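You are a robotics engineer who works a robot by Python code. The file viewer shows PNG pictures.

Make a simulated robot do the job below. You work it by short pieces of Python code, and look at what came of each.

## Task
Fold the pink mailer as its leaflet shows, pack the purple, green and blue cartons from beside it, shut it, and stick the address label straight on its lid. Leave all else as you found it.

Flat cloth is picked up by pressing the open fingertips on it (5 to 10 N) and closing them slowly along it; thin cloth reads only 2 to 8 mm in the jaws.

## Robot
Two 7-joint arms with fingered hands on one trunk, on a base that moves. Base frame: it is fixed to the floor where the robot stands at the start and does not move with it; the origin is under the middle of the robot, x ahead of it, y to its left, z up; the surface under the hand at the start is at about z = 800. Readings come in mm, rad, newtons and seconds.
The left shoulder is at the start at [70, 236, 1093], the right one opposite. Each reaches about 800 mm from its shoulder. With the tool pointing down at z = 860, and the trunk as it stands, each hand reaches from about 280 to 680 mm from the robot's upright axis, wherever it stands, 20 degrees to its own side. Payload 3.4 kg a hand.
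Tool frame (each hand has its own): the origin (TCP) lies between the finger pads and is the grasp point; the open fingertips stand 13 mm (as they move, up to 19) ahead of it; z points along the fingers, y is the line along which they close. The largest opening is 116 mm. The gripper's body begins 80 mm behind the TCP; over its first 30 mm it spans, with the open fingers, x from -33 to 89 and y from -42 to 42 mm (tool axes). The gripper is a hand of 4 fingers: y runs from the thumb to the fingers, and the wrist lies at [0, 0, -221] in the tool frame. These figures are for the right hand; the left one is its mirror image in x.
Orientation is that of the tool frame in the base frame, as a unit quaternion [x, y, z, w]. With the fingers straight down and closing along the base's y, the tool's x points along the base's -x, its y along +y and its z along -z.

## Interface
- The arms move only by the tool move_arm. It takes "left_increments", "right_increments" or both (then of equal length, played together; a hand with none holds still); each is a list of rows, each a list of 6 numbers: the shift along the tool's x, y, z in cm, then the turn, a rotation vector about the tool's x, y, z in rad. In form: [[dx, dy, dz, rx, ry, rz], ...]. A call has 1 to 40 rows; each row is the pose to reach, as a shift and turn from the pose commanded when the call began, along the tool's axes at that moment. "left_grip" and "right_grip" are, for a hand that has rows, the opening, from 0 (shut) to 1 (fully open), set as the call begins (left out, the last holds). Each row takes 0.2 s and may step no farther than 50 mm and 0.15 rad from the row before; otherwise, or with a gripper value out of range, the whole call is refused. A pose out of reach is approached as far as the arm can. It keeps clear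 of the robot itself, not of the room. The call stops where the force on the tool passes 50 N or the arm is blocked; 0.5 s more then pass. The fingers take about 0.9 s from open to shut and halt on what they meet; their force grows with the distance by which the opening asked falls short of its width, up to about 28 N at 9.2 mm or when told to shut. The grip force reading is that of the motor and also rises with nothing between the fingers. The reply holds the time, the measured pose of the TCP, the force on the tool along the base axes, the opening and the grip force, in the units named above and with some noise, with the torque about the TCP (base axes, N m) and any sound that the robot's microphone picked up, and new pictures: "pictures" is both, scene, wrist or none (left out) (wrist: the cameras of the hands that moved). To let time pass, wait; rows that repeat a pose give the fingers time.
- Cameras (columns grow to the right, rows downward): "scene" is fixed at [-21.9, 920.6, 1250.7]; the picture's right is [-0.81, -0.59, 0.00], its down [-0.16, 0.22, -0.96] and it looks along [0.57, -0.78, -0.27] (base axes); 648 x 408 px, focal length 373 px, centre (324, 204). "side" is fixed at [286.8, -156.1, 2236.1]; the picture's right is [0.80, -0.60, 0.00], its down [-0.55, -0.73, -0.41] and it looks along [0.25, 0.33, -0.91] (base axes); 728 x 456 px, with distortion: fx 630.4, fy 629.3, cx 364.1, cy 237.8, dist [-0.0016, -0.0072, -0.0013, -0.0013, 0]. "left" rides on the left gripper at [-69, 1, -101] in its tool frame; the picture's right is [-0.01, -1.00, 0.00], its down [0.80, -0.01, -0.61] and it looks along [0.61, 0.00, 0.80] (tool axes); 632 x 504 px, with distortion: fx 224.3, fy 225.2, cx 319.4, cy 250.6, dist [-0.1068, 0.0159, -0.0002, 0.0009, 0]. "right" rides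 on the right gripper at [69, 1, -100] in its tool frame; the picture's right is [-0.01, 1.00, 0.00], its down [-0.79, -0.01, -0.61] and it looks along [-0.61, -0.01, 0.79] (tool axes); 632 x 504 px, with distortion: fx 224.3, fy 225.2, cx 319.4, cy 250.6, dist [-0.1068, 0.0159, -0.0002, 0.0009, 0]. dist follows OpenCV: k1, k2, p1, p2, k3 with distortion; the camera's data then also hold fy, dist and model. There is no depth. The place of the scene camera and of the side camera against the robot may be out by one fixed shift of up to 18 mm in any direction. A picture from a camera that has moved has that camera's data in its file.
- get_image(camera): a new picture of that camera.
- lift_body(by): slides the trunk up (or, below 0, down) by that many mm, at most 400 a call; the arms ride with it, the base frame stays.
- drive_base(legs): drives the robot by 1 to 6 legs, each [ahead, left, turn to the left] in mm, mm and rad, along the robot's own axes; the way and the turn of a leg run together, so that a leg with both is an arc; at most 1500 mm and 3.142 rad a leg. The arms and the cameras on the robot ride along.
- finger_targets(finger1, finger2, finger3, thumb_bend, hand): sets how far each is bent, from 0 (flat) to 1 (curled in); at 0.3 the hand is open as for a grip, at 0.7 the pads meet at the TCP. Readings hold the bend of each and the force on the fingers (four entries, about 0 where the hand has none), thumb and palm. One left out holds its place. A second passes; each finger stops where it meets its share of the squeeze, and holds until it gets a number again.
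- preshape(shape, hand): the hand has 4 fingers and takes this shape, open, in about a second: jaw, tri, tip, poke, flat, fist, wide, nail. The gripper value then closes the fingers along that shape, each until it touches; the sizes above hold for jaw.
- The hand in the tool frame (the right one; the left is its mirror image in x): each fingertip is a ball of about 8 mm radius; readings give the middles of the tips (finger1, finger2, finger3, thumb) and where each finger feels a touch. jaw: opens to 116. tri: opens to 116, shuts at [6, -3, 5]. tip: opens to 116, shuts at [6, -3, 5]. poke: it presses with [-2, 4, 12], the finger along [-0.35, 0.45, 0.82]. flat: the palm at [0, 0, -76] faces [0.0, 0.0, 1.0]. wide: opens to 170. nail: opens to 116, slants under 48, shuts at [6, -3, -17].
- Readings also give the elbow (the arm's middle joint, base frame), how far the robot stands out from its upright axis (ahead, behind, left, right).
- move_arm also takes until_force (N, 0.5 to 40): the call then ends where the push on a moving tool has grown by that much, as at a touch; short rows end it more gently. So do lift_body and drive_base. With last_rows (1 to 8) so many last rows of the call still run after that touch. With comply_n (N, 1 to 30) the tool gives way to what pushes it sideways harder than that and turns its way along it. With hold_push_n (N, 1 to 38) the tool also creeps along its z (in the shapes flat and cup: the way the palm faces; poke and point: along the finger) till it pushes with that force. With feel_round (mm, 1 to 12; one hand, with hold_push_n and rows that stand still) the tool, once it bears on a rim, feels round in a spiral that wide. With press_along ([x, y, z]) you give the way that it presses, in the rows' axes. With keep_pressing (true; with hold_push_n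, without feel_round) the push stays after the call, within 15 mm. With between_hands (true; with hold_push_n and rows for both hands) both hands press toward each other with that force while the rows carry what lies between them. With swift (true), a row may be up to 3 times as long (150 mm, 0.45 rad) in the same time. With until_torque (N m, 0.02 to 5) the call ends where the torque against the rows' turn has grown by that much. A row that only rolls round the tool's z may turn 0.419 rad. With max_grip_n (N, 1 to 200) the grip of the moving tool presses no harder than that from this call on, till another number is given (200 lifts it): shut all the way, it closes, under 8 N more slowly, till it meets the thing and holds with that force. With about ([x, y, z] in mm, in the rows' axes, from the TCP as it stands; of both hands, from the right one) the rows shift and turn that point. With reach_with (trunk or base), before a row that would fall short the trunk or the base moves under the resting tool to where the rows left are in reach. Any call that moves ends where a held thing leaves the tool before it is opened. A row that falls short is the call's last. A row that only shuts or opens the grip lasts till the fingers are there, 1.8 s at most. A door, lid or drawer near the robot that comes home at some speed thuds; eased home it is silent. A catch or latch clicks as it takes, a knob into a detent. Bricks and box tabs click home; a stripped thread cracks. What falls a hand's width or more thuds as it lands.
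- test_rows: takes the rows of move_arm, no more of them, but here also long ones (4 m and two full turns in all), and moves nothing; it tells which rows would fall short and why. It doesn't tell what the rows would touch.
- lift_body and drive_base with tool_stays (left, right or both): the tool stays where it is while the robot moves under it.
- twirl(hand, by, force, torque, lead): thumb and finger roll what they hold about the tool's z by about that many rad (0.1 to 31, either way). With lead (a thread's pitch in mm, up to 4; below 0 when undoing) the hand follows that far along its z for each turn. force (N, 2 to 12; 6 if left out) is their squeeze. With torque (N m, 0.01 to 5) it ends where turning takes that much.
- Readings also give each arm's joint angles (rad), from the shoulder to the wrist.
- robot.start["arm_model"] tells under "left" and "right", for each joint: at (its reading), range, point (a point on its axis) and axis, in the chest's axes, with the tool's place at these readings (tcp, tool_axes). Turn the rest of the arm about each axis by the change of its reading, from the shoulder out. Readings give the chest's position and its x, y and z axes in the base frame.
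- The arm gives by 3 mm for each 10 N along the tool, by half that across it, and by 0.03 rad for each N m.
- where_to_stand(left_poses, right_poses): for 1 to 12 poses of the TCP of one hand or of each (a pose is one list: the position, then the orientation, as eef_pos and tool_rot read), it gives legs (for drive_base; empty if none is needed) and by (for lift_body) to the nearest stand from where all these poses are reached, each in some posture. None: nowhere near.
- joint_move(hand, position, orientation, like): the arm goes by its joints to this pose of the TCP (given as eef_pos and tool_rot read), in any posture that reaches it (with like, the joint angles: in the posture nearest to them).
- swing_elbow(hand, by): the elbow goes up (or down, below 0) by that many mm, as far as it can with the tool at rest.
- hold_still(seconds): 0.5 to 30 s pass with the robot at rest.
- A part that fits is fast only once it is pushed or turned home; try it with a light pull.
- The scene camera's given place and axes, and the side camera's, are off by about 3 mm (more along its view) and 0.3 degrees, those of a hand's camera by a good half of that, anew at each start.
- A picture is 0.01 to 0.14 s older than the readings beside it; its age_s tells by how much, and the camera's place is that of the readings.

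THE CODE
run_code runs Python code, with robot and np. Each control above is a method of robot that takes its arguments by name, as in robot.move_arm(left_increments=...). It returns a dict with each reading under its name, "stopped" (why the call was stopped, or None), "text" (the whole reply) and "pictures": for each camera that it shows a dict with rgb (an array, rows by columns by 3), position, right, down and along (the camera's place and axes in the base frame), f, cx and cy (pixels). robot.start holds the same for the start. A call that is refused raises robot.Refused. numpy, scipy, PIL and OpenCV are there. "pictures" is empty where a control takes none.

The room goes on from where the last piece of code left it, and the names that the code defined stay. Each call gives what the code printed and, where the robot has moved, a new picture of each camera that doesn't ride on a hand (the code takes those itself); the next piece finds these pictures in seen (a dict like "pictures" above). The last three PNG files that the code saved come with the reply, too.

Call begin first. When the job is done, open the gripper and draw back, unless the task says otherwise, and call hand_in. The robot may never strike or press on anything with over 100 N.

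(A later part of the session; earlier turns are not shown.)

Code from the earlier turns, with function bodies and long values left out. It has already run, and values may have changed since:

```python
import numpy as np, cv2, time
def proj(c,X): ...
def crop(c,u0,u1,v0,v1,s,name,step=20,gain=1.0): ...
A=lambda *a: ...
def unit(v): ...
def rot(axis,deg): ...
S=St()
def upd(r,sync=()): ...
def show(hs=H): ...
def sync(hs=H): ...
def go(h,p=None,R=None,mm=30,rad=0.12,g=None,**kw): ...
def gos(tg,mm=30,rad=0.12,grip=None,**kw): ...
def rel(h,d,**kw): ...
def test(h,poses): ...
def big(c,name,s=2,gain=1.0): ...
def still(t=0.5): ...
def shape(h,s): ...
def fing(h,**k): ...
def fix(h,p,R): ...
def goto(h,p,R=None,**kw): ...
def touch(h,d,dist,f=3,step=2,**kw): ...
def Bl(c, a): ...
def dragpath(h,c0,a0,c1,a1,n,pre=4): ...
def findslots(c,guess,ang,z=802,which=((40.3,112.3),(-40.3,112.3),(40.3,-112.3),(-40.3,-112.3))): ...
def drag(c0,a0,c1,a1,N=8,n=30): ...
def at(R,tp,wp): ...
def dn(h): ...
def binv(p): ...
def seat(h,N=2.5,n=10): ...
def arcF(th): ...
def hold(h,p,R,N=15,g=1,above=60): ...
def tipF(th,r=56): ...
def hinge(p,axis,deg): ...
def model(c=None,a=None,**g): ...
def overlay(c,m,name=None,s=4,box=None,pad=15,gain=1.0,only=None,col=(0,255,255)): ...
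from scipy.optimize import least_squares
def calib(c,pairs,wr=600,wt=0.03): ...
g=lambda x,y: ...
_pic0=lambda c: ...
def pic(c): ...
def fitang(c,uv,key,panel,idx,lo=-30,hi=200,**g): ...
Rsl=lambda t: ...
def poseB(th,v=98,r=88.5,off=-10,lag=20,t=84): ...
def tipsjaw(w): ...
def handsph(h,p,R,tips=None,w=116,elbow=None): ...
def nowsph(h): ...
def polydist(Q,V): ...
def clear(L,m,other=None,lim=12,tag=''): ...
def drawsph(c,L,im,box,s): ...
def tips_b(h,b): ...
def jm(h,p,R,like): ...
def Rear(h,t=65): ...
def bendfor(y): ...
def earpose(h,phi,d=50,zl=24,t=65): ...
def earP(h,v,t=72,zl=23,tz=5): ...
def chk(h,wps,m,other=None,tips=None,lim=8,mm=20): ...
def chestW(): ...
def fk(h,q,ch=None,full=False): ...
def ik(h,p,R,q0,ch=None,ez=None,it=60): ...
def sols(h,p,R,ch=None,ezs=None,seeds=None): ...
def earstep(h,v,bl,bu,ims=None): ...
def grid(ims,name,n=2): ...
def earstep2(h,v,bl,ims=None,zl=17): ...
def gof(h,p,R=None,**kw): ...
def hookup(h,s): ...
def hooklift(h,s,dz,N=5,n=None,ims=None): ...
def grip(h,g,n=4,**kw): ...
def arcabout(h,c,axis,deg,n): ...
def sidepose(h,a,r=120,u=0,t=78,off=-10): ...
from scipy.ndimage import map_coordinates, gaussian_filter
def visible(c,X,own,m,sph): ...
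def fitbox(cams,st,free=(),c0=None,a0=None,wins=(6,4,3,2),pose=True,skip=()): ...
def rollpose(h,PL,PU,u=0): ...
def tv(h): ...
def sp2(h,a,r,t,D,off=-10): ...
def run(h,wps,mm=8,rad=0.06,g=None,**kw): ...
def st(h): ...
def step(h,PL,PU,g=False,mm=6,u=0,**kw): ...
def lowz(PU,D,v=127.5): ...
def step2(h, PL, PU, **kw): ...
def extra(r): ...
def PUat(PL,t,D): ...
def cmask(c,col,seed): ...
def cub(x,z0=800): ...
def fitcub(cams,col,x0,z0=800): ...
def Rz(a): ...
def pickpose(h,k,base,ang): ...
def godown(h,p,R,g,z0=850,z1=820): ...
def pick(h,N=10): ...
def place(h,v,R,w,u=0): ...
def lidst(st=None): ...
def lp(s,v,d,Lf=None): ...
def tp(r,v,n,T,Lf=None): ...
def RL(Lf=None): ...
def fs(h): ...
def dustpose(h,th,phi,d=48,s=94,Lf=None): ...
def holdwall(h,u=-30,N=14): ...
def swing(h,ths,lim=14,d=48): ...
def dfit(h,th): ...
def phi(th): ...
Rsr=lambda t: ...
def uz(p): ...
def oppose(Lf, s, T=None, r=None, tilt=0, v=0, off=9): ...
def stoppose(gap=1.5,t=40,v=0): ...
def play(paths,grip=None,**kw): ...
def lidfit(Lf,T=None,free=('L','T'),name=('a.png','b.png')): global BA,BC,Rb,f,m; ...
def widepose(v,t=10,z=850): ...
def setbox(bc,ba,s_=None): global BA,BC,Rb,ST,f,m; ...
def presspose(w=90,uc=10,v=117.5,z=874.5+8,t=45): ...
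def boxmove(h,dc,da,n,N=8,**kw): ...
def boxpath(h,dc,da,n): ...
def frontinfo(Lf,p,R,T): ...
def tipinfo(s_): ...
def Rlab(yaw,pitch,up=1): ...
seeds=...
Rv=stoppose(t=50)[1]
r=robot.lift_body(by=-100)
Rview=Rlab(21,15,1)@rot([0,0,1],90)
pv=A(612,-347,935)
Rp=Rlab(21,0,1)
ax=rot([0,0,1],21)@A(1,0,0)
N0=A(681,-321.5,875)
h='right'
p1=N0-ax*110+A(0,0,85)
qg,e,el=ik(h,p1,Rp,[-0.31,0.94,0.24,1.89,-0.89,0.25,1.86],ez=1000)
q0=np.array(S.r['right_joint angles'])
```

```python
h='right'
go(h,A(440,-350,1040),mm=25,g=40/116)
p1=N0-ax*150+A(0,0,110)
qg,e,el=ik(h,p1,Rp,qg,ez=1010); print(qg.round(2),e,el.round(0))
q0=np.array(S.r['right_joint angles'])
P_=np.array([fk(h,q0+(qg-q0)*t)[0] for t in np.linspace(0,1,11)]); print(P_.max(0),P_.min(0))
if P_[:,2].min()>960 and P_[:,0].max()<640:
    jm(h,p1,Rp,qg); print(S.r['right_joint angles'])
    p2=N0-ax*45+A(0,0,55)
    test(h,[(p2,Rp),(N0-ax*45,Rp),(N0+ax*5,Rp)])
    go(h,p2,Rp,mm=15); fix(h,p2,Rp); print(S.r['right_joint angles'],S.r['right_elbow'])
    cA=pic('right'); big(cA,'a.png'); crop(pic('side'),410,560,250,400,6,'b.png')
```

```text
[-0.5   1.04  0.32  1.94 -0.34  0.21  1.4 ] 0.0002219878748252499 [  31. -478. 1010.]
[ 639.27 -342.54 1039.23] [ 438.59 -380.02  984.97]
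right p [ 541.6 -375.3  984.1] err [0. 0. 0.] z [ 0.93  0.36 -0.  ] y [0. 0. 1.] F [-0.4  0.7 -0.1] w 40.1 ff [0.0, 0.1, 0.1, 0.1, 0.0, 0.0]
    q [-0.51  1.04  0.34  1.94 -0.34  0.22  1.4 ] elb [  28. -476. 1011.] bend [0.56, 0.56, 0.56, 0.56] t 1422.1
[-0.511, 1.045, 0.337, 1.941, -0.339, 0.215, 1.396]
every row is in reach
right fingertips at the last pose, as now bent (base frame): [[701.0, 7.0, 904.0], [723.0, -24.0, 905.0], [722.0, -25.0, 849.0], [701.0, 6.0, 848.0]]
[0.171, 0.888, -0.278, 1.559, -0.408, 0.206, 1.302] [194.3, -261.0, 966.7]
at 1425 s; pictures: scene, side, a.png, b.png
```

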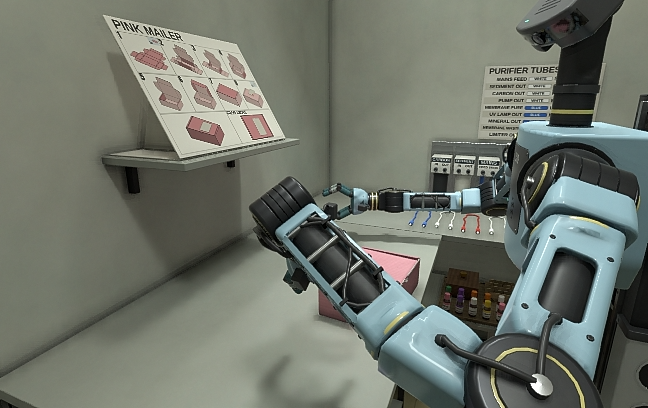

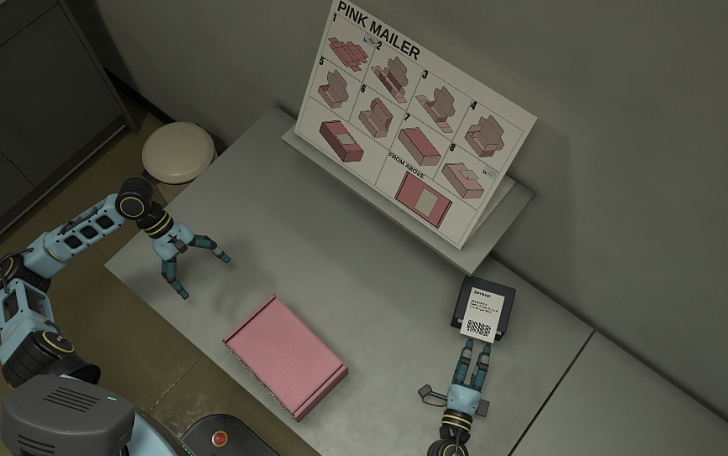

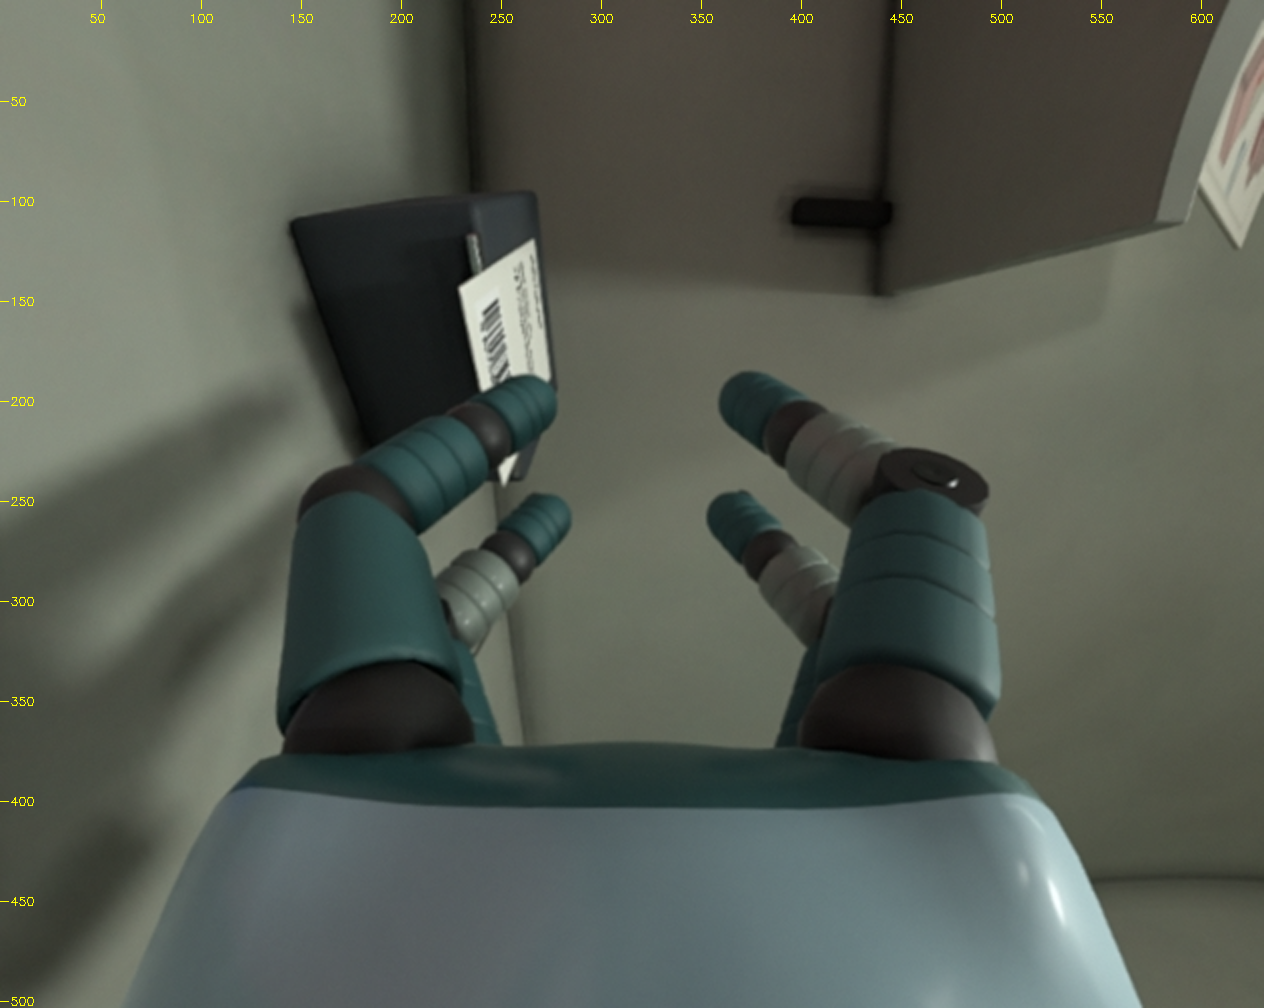

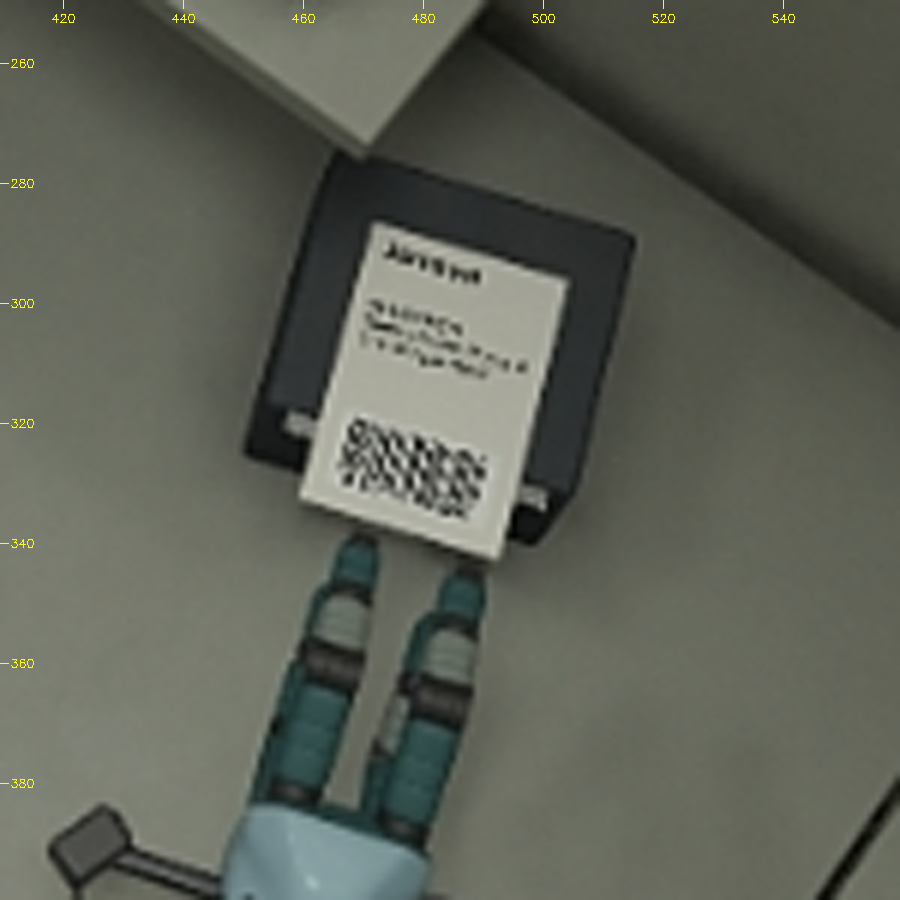

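```python
h='right'
cS=pic('side')
p3=N0-ax*45+A(0,0,95); go(h,p3,Rp,mm=15); still(0.5); cB=pic('right')
p4=N0-ax*45; go(h,p4,Rp,mm=12); fix(h,p4,Rp); still(0.5); cC=pic('right')
def rect(x):
    R=rot([0,0,1],x[3])@rot([0,1,0],x[4])@rot([1,0,0],x[5]); l,w=x[6]/2,x[7]/2
    return np.array([x[:3]+R@A(a,b,0) for a,b in ((-l,w),(-l,-w),(l,-w),(l,w))])
def fitrect(cams,x0,wins=(5,3,2,1.5),wt=(0.02,)*3+(0.05,0.05,0.05,0.3,0.3),sph=None,thr=25):
    x=np.array(x0,float); x0=x.copy(); s=(np.arange(14)+.5)/14
    def smp(x):
        V=rect(x); return np.vstack([V[i]+(V[(i+1)%4]-V[i])*s[:,None] for i in range(4)]),np.vstack([np.tile(unit(V[(i+1)%4]-V[i]),(len(s),1)) for i in range(4)])
    for w in wins:
        X,T=smp(x); obs=[]
        for c in cams:
            im=gaussian_filter(c['rgb'].astype(float)[...,1],0.5)
            uv=proj(c,X); t=proj(c,X+T)-uv; nr=np.stack([-t[:,1],t[:,0]],1)/np.linalg.norm(t,axis=1)[:,None]
            cen=proj(c,x[None,:3])[0]; nr*=np.sign(((uv-cen)*nr).sum(1))[:,None]
            ok=np.isfinite(nr[:,0])&(uv[:,0]>8)&(uv[:,1]>8)&(uv[:,0]<im.shape[1]-8)&(uv[:,1]<im.shape[0]-8)
            if 'sph' in c:
                for n_,q,r_ in c['sph']:
                    if n_ in('cam','palm','neck','wrist','box') and np.linalg.norm(q-c['position'])<130: continue
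                    d=X-c['position']; D=np.linalg.norm(d,axis=1); tt=np.clip((d@(q-c['position']))/D**2,0,1)
                    ok&=np.linalg.norm(c['position']+d*tt[:,None]-q,axis=1)>r_+3
            idx=np.where(ok)[0]; ss=np.arange(-w-1,w+1.01,0.25); pts=uv[idx,None]+nr[idx,None]*ss[None,:,None]
            pr=map_coordinates(im,[pts[...,1],pts[...,0]],order=1); gr=pr[:,:-8]-pr[:,8:]; g2=np.clip(gr-0.5*gr.max(1,keepdims=True),0,None)
            off=(g2*ss[4:-4]).sum(1)/(g2.sum(1)+1e-9); good=gr.max(1)>thr
            obs.append((c,idx[good],uv[idx[good]]+nr[idx[good]]*off[good,None],nr[idx[good]]))
        res=lambda x: np.nan_to_num(np.concatenate([((proj(c,smp(x)[0][i])-u)*n).sum(1) for c,i,u,n in obs if len(i)]+[(x-x0)*np.array(wt)]))
        so=least_squares(res,x,loss='soft_l1',f_scale=0.5,max_nfev=20); x=so.x
    print('rect',x.round(1),'n',[len(o[1]) for o in obs],'med',np.median(np.abs(so.fun)).round(2)); return x
cC['sph']=nowsph('right')
cA['sph']=handsph('right',p2,Rp,w=40); cB['sph']=handsph('right',p3,Rp,w=40)
x0=[*(N0+ax*57),21,0,0,114.3,76.2]
xl=fitrect([cS,cA,cB],x0); fitrect([cA,cB],xl); fitrect([cS],xl,wt=(0.02,0.02,5,0.05,5,5,0.02,0.02))
for c_,n in ((cA,'a.png'),(cB,'b.png'),(cC,'c.png')): overlay(c_,{'lab':rect(xl)},n,6,pad=40)
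```

```text
rect [ 737.3 -297.8  873.9   21.5   -1.1   -0.   114.    78.3] n [56, 33, 35] med 0.18
rect [ 740.1 -296.9  872.9   21.5   -0.8    0.3  117.1   78.3] n [33, 36] med 0.06
rect [ 737.3 -298.8  873.9   21.2   -1.1   -0.   114.    76.5] n [56] med 0.04
at 1429 s; pictures: scene, side, a.png, b.png, c.png
```

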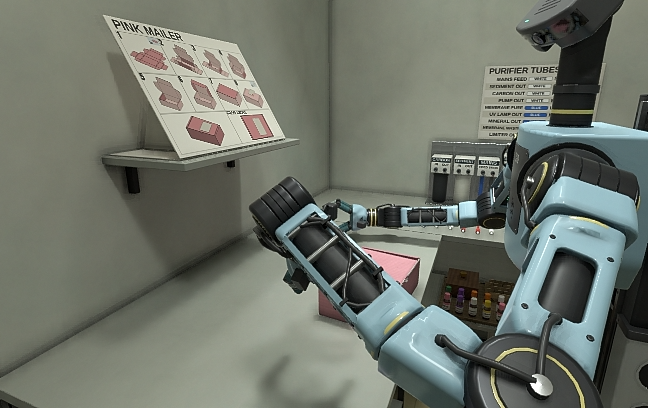

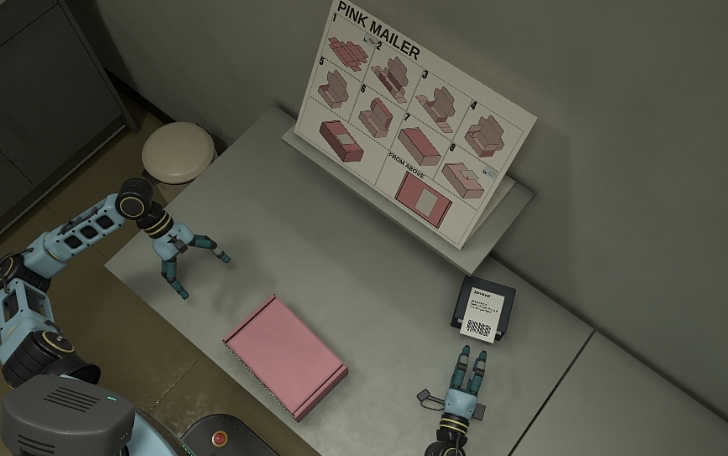

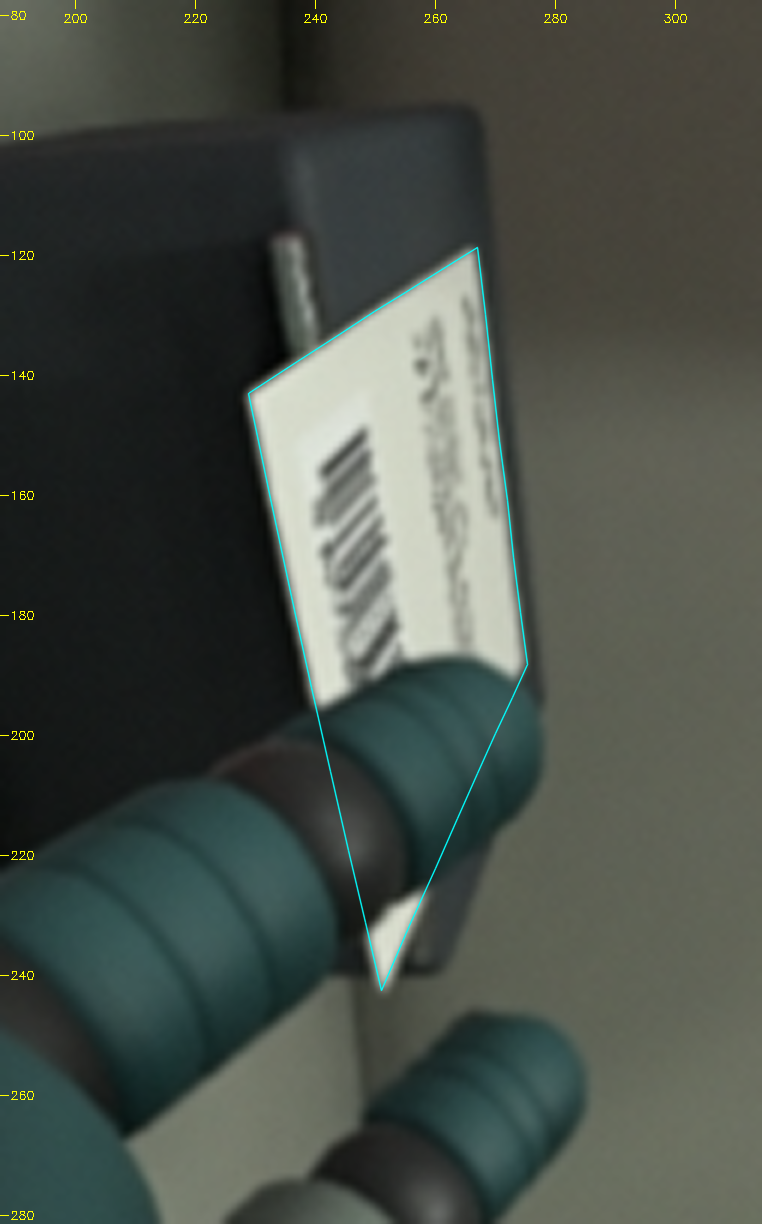

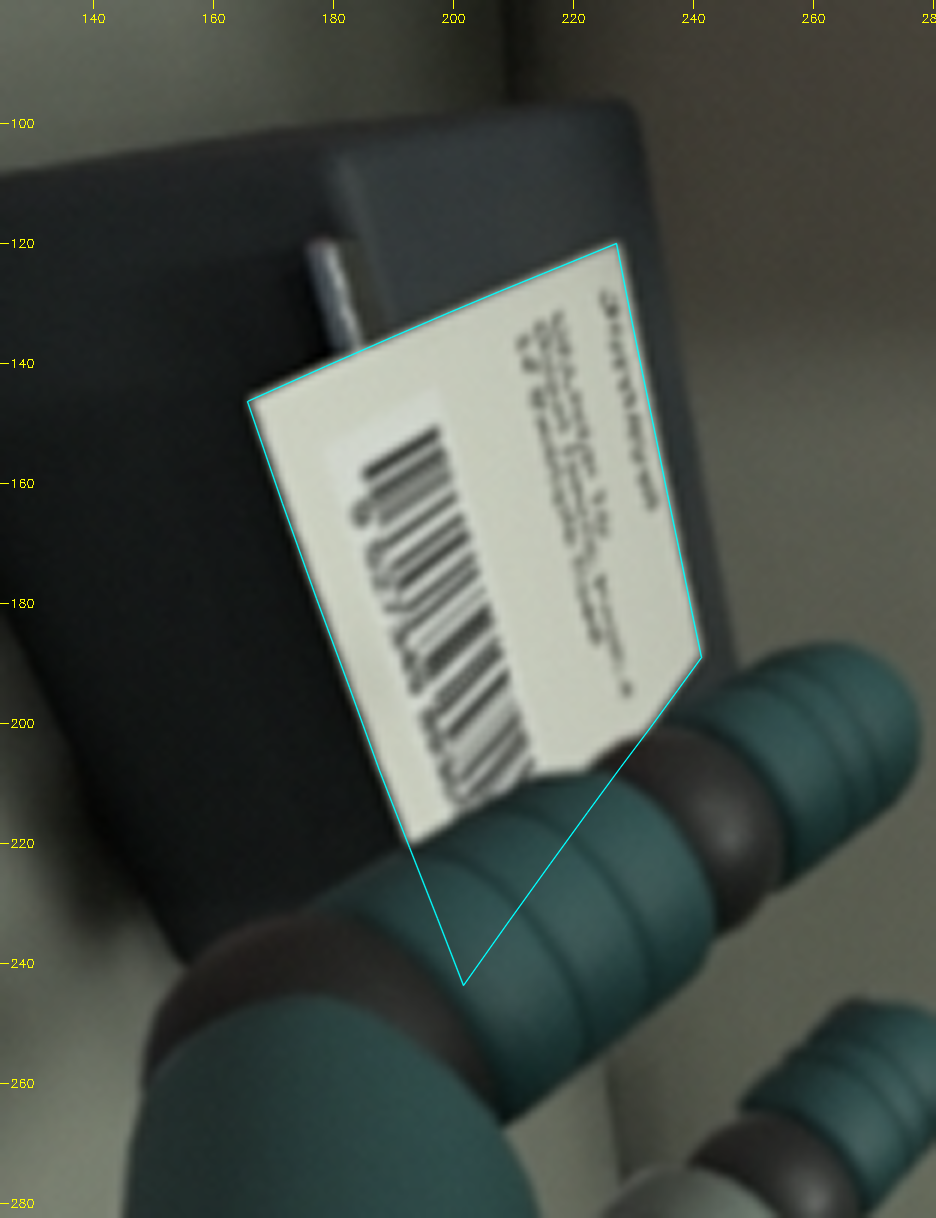

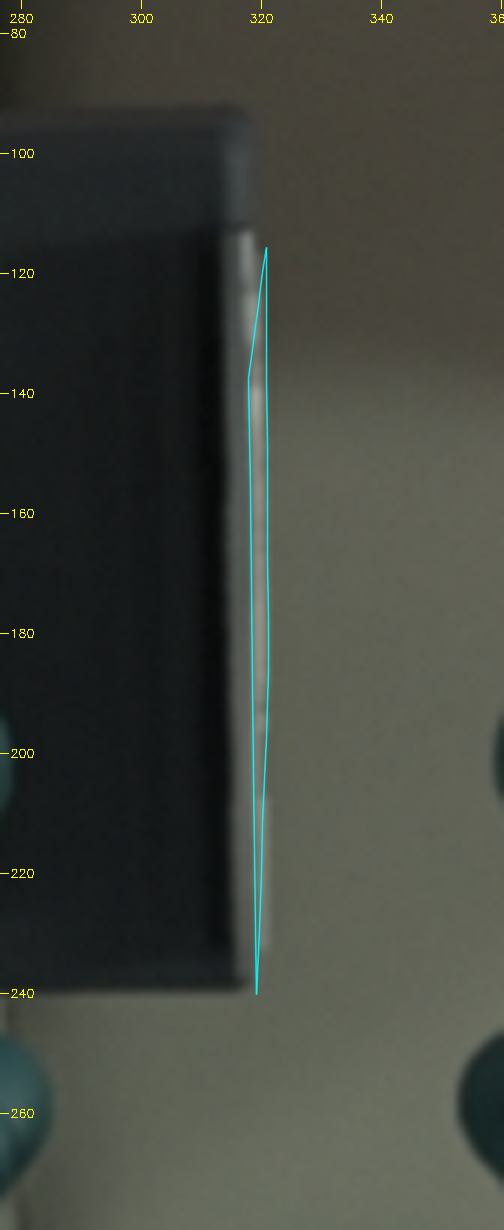

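```python
h='right'
ya=21.3; ax=rot([0,0,1],ya)@A(1,0,0); Rp=Rlab(ya,0,1); NC=A(737.6,-298.2,874.6)-ax*57
pg=NC+ax*5
go(h,pg-ax*25,Rp,mm=6,g=26/116); fix(h,pg-ax*25,Rp)
r=go(h,pg,Rp,mm=4,until_force=2); fix(h,pg,Rp); show(h); print(S.r['right_fingertips'])
cC=pic('right'); crop(cC,220,420,80,300,5,'a.png'); crop(pic('side'),430,540,270,380,8,'b.png')
```

```text
right p [ 689.6 -318.3  872.5] err [ 0.4 -1.2 -2.1] z [0.93 0.36 0.  ] y [-0. -0.  1.] F [0.  0.1 0. ] w 25.0 ff [0.0, 0.0, 0.0, 0.1, 0.0, 0.0]
    q [ 0.4   0.63 -0.37  1.16 -0.45  0.37  1.14] elb [ 186. -390.  939.] bend [0.61, 0.61, 0.61, 0.61] t 1433.8
[[19.5, 21.6, 4.9], [-18.2, 20.6, 5.2], [-20.1, -21.2, 5.6], [18.6, -20.8, 5.0]]
at 1434 s; pictures: scene, side, a.png, b.png
```

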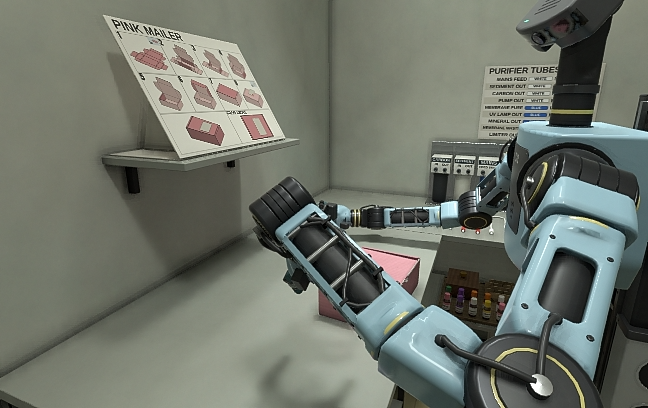

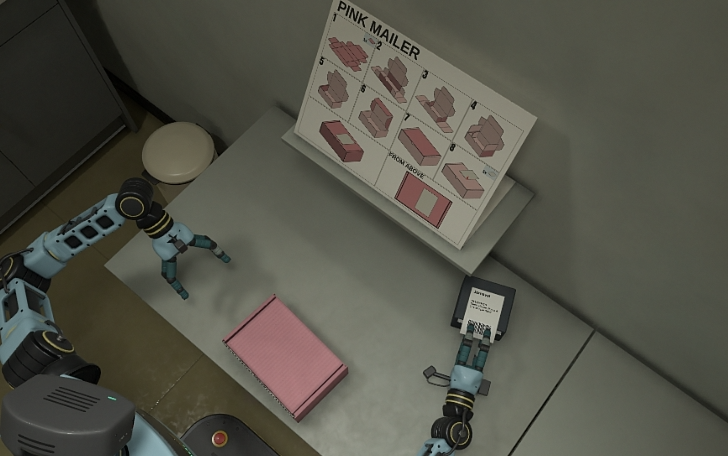

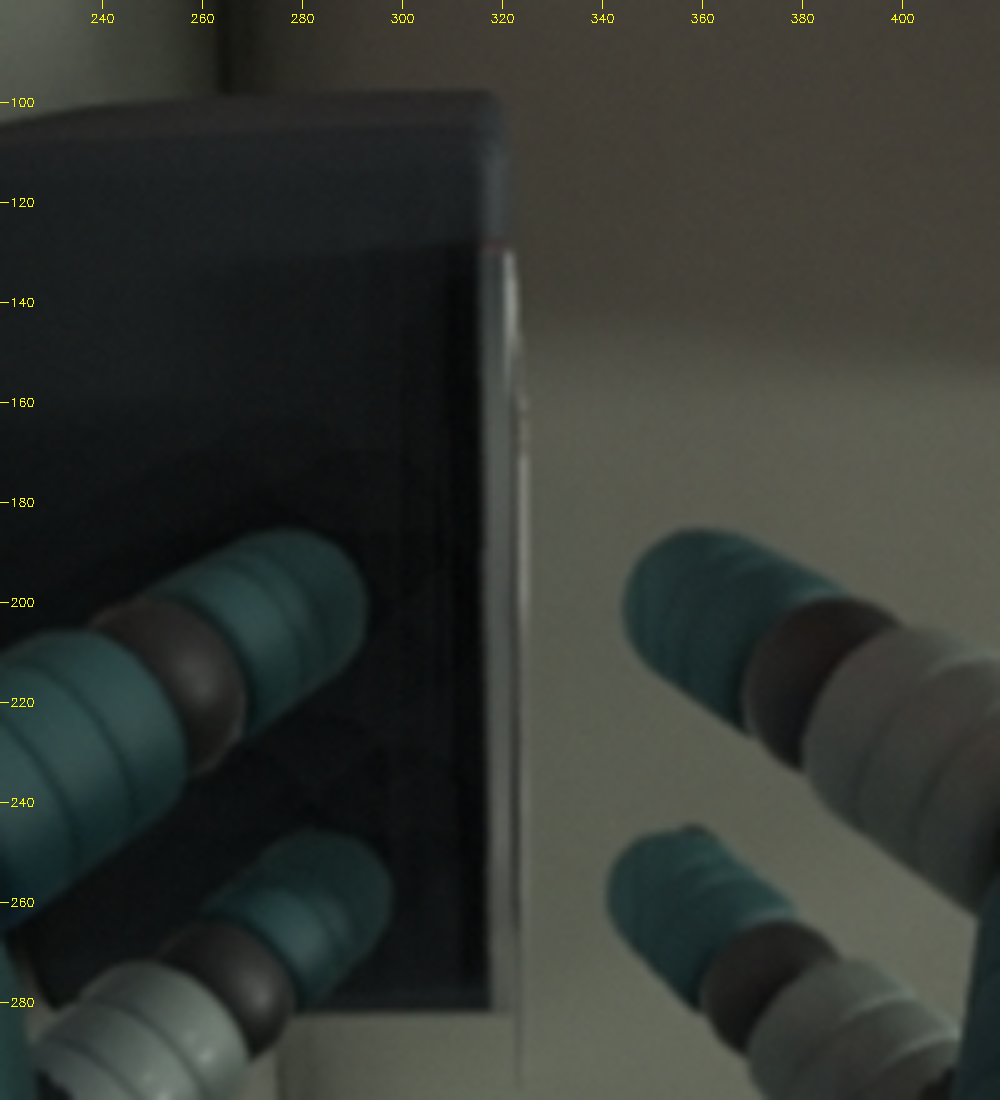

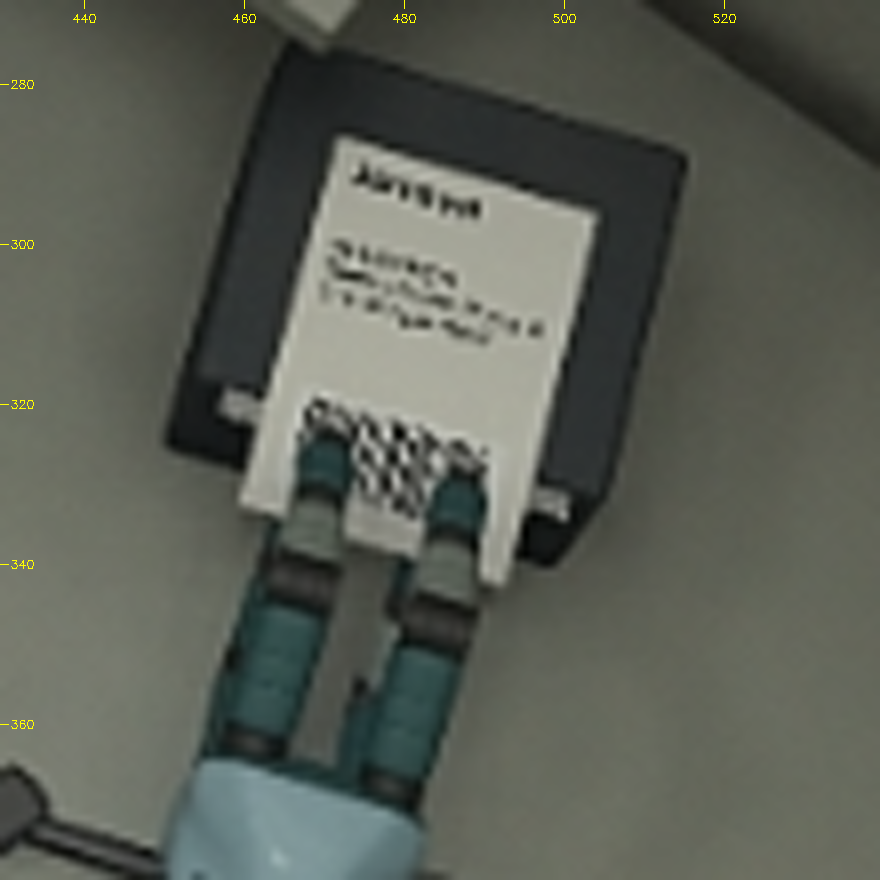

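```python
h='right'
rel(h,A(0,0.5,2.5),mm=2); still(0.5); show(h)
cC=pic('right'); crop(cC,220,420,80,300,5,'a.png')
```

```text
right p [ 689.  -317.5  875.6] err [-0.1 -0.9 -1.5] z [0.93 0.36 0.01] y [-0. -0.  1.] F [ 0.  -0.3  0. ] w 25.0 ff [0.0, 0.1, 0.1, 0.0, 0.0, 0.0]
    q [ 0.4   0.64 -0.38  1.17 -0.45  0.36  1.15] elb [ 182. -388.  939.] bend [0.61, 0.61, 0.61, 0.61] t 1435.0
at 1435 s; pictures: scene, side, a.png
```

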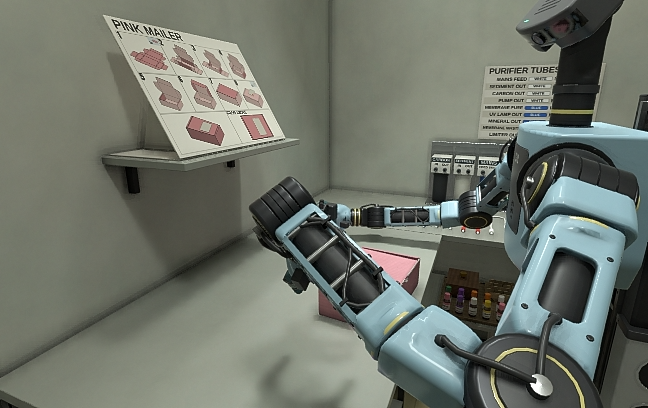

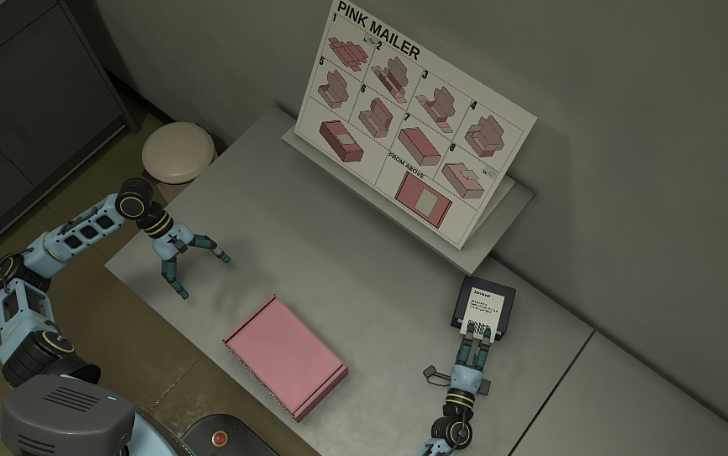

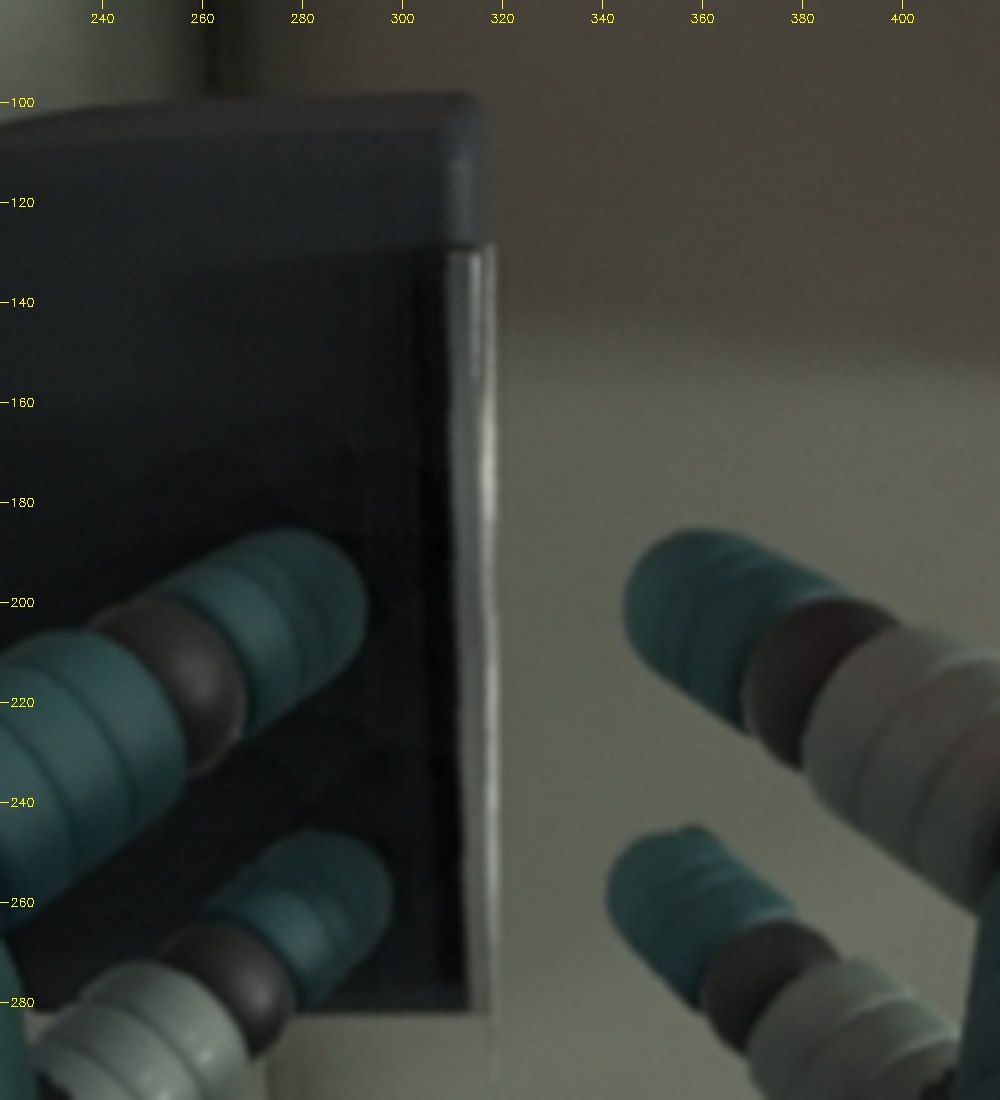

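```python
h='right'
grip(h,10/116,3,max_grip_n=10); grip(h,0,6); show(h); print(S.r.get('right_touch'),S.r['right_fingertips'])
cC=pic('right'); crop(cC,220,420,80,300,5,'a.png'); crop(pic('side'),430,540,270,380,8,'b.png')
```

```text
right p [ 689.1 -317.6  875.7] err [-0.1 -1.  -1.4] z [0.93 0.36 0.01] y [-0. -0.  1.] F [ 0.1 -0.3 -0.2] w 0.0 ff [8.7, 8.6, 8.5, 0.0, 8.8, 0.1]
    q [ 0.4   0.64 -0.38  1.17 -0.45  0.36  1.15] elb [ 182. -388.  939.] bend [0.71, 0.71, 0.71, 0.7] t 1437.7
[[18.8, 1.2, 3.8], [-17.8, 0.2, 4.5], [-19.3, 0.6, 3.9], [18.5, 1.0, 3.7]] [[17.8, 7.4, 3.6], [-19.3, 5.3, 3.8], [-18.7, -5.9, 3.6], [19.1, -5.0, 4.1]]
at 1438 s; pictures: scene, side, a.png, b.png
```

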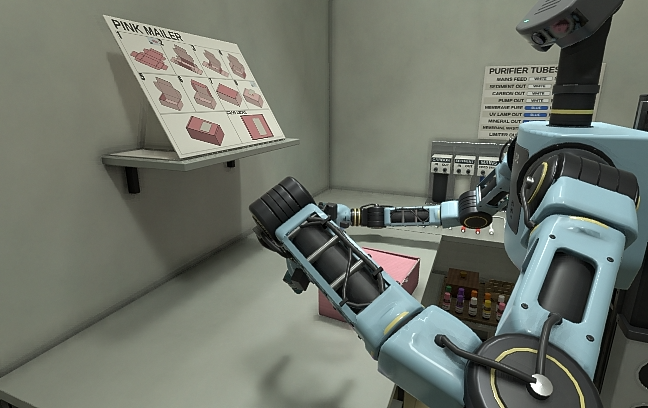

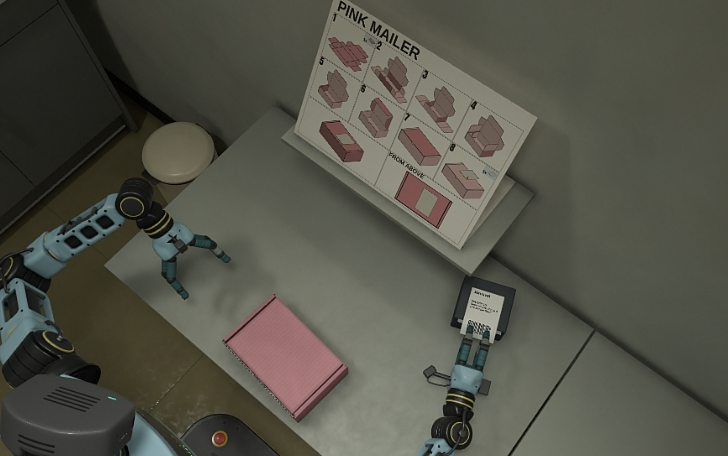

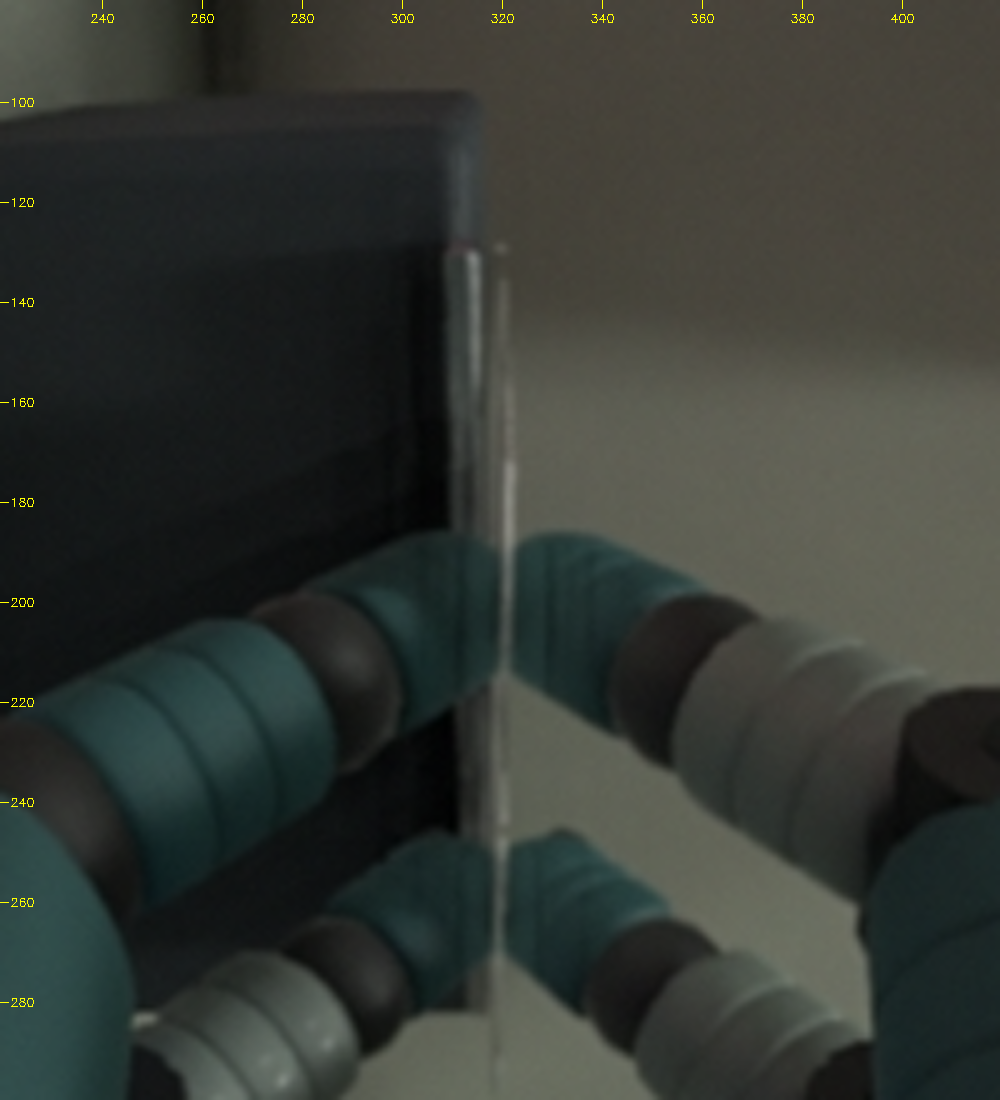

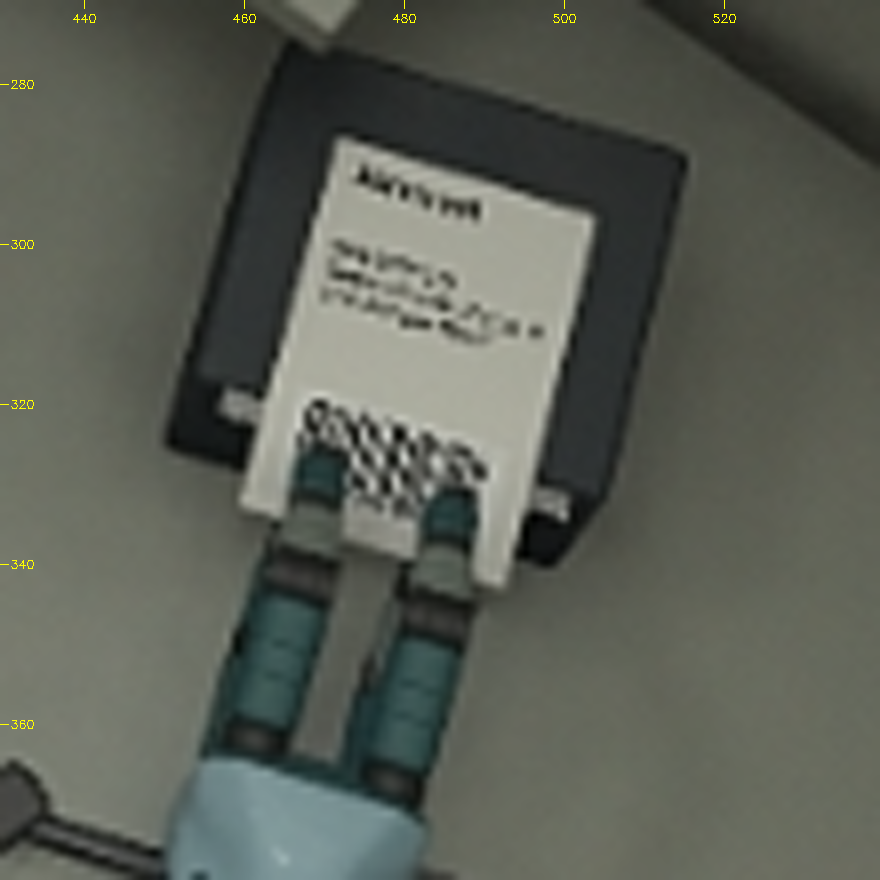

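```python
h='right'
r=go(h,S.cp[h]+A(0,0,15)-ax*5,mm=2.5,until_force=4); still(0.6); show(h)
cC=pic('right'); crop(cC,220,420,80,300,5,'a.png'); crop(pic('side'),430,540,270,380,8,'b.png')
```

```text
right p [ 682.9 -319.1  890.8] err [-1.6 -0.7 -1.3] z [0.93 0.36 0.01] y [-0. -0.  1.] F [ 0.1 -0.3  0. ] w 0.0 ff [8.7, 8.7, 8.5, 0.0, 8.9, 0.0]
    q [ 0.38  0.69 -0.39  1.25 -0.44  0.32  1.19] elb [ 175. -405.  944.] bend [0.71, 0.71, 0.71, 0.7] t 1440.1
at 1440 s; pictures: scene, side, a.png, b.png
```

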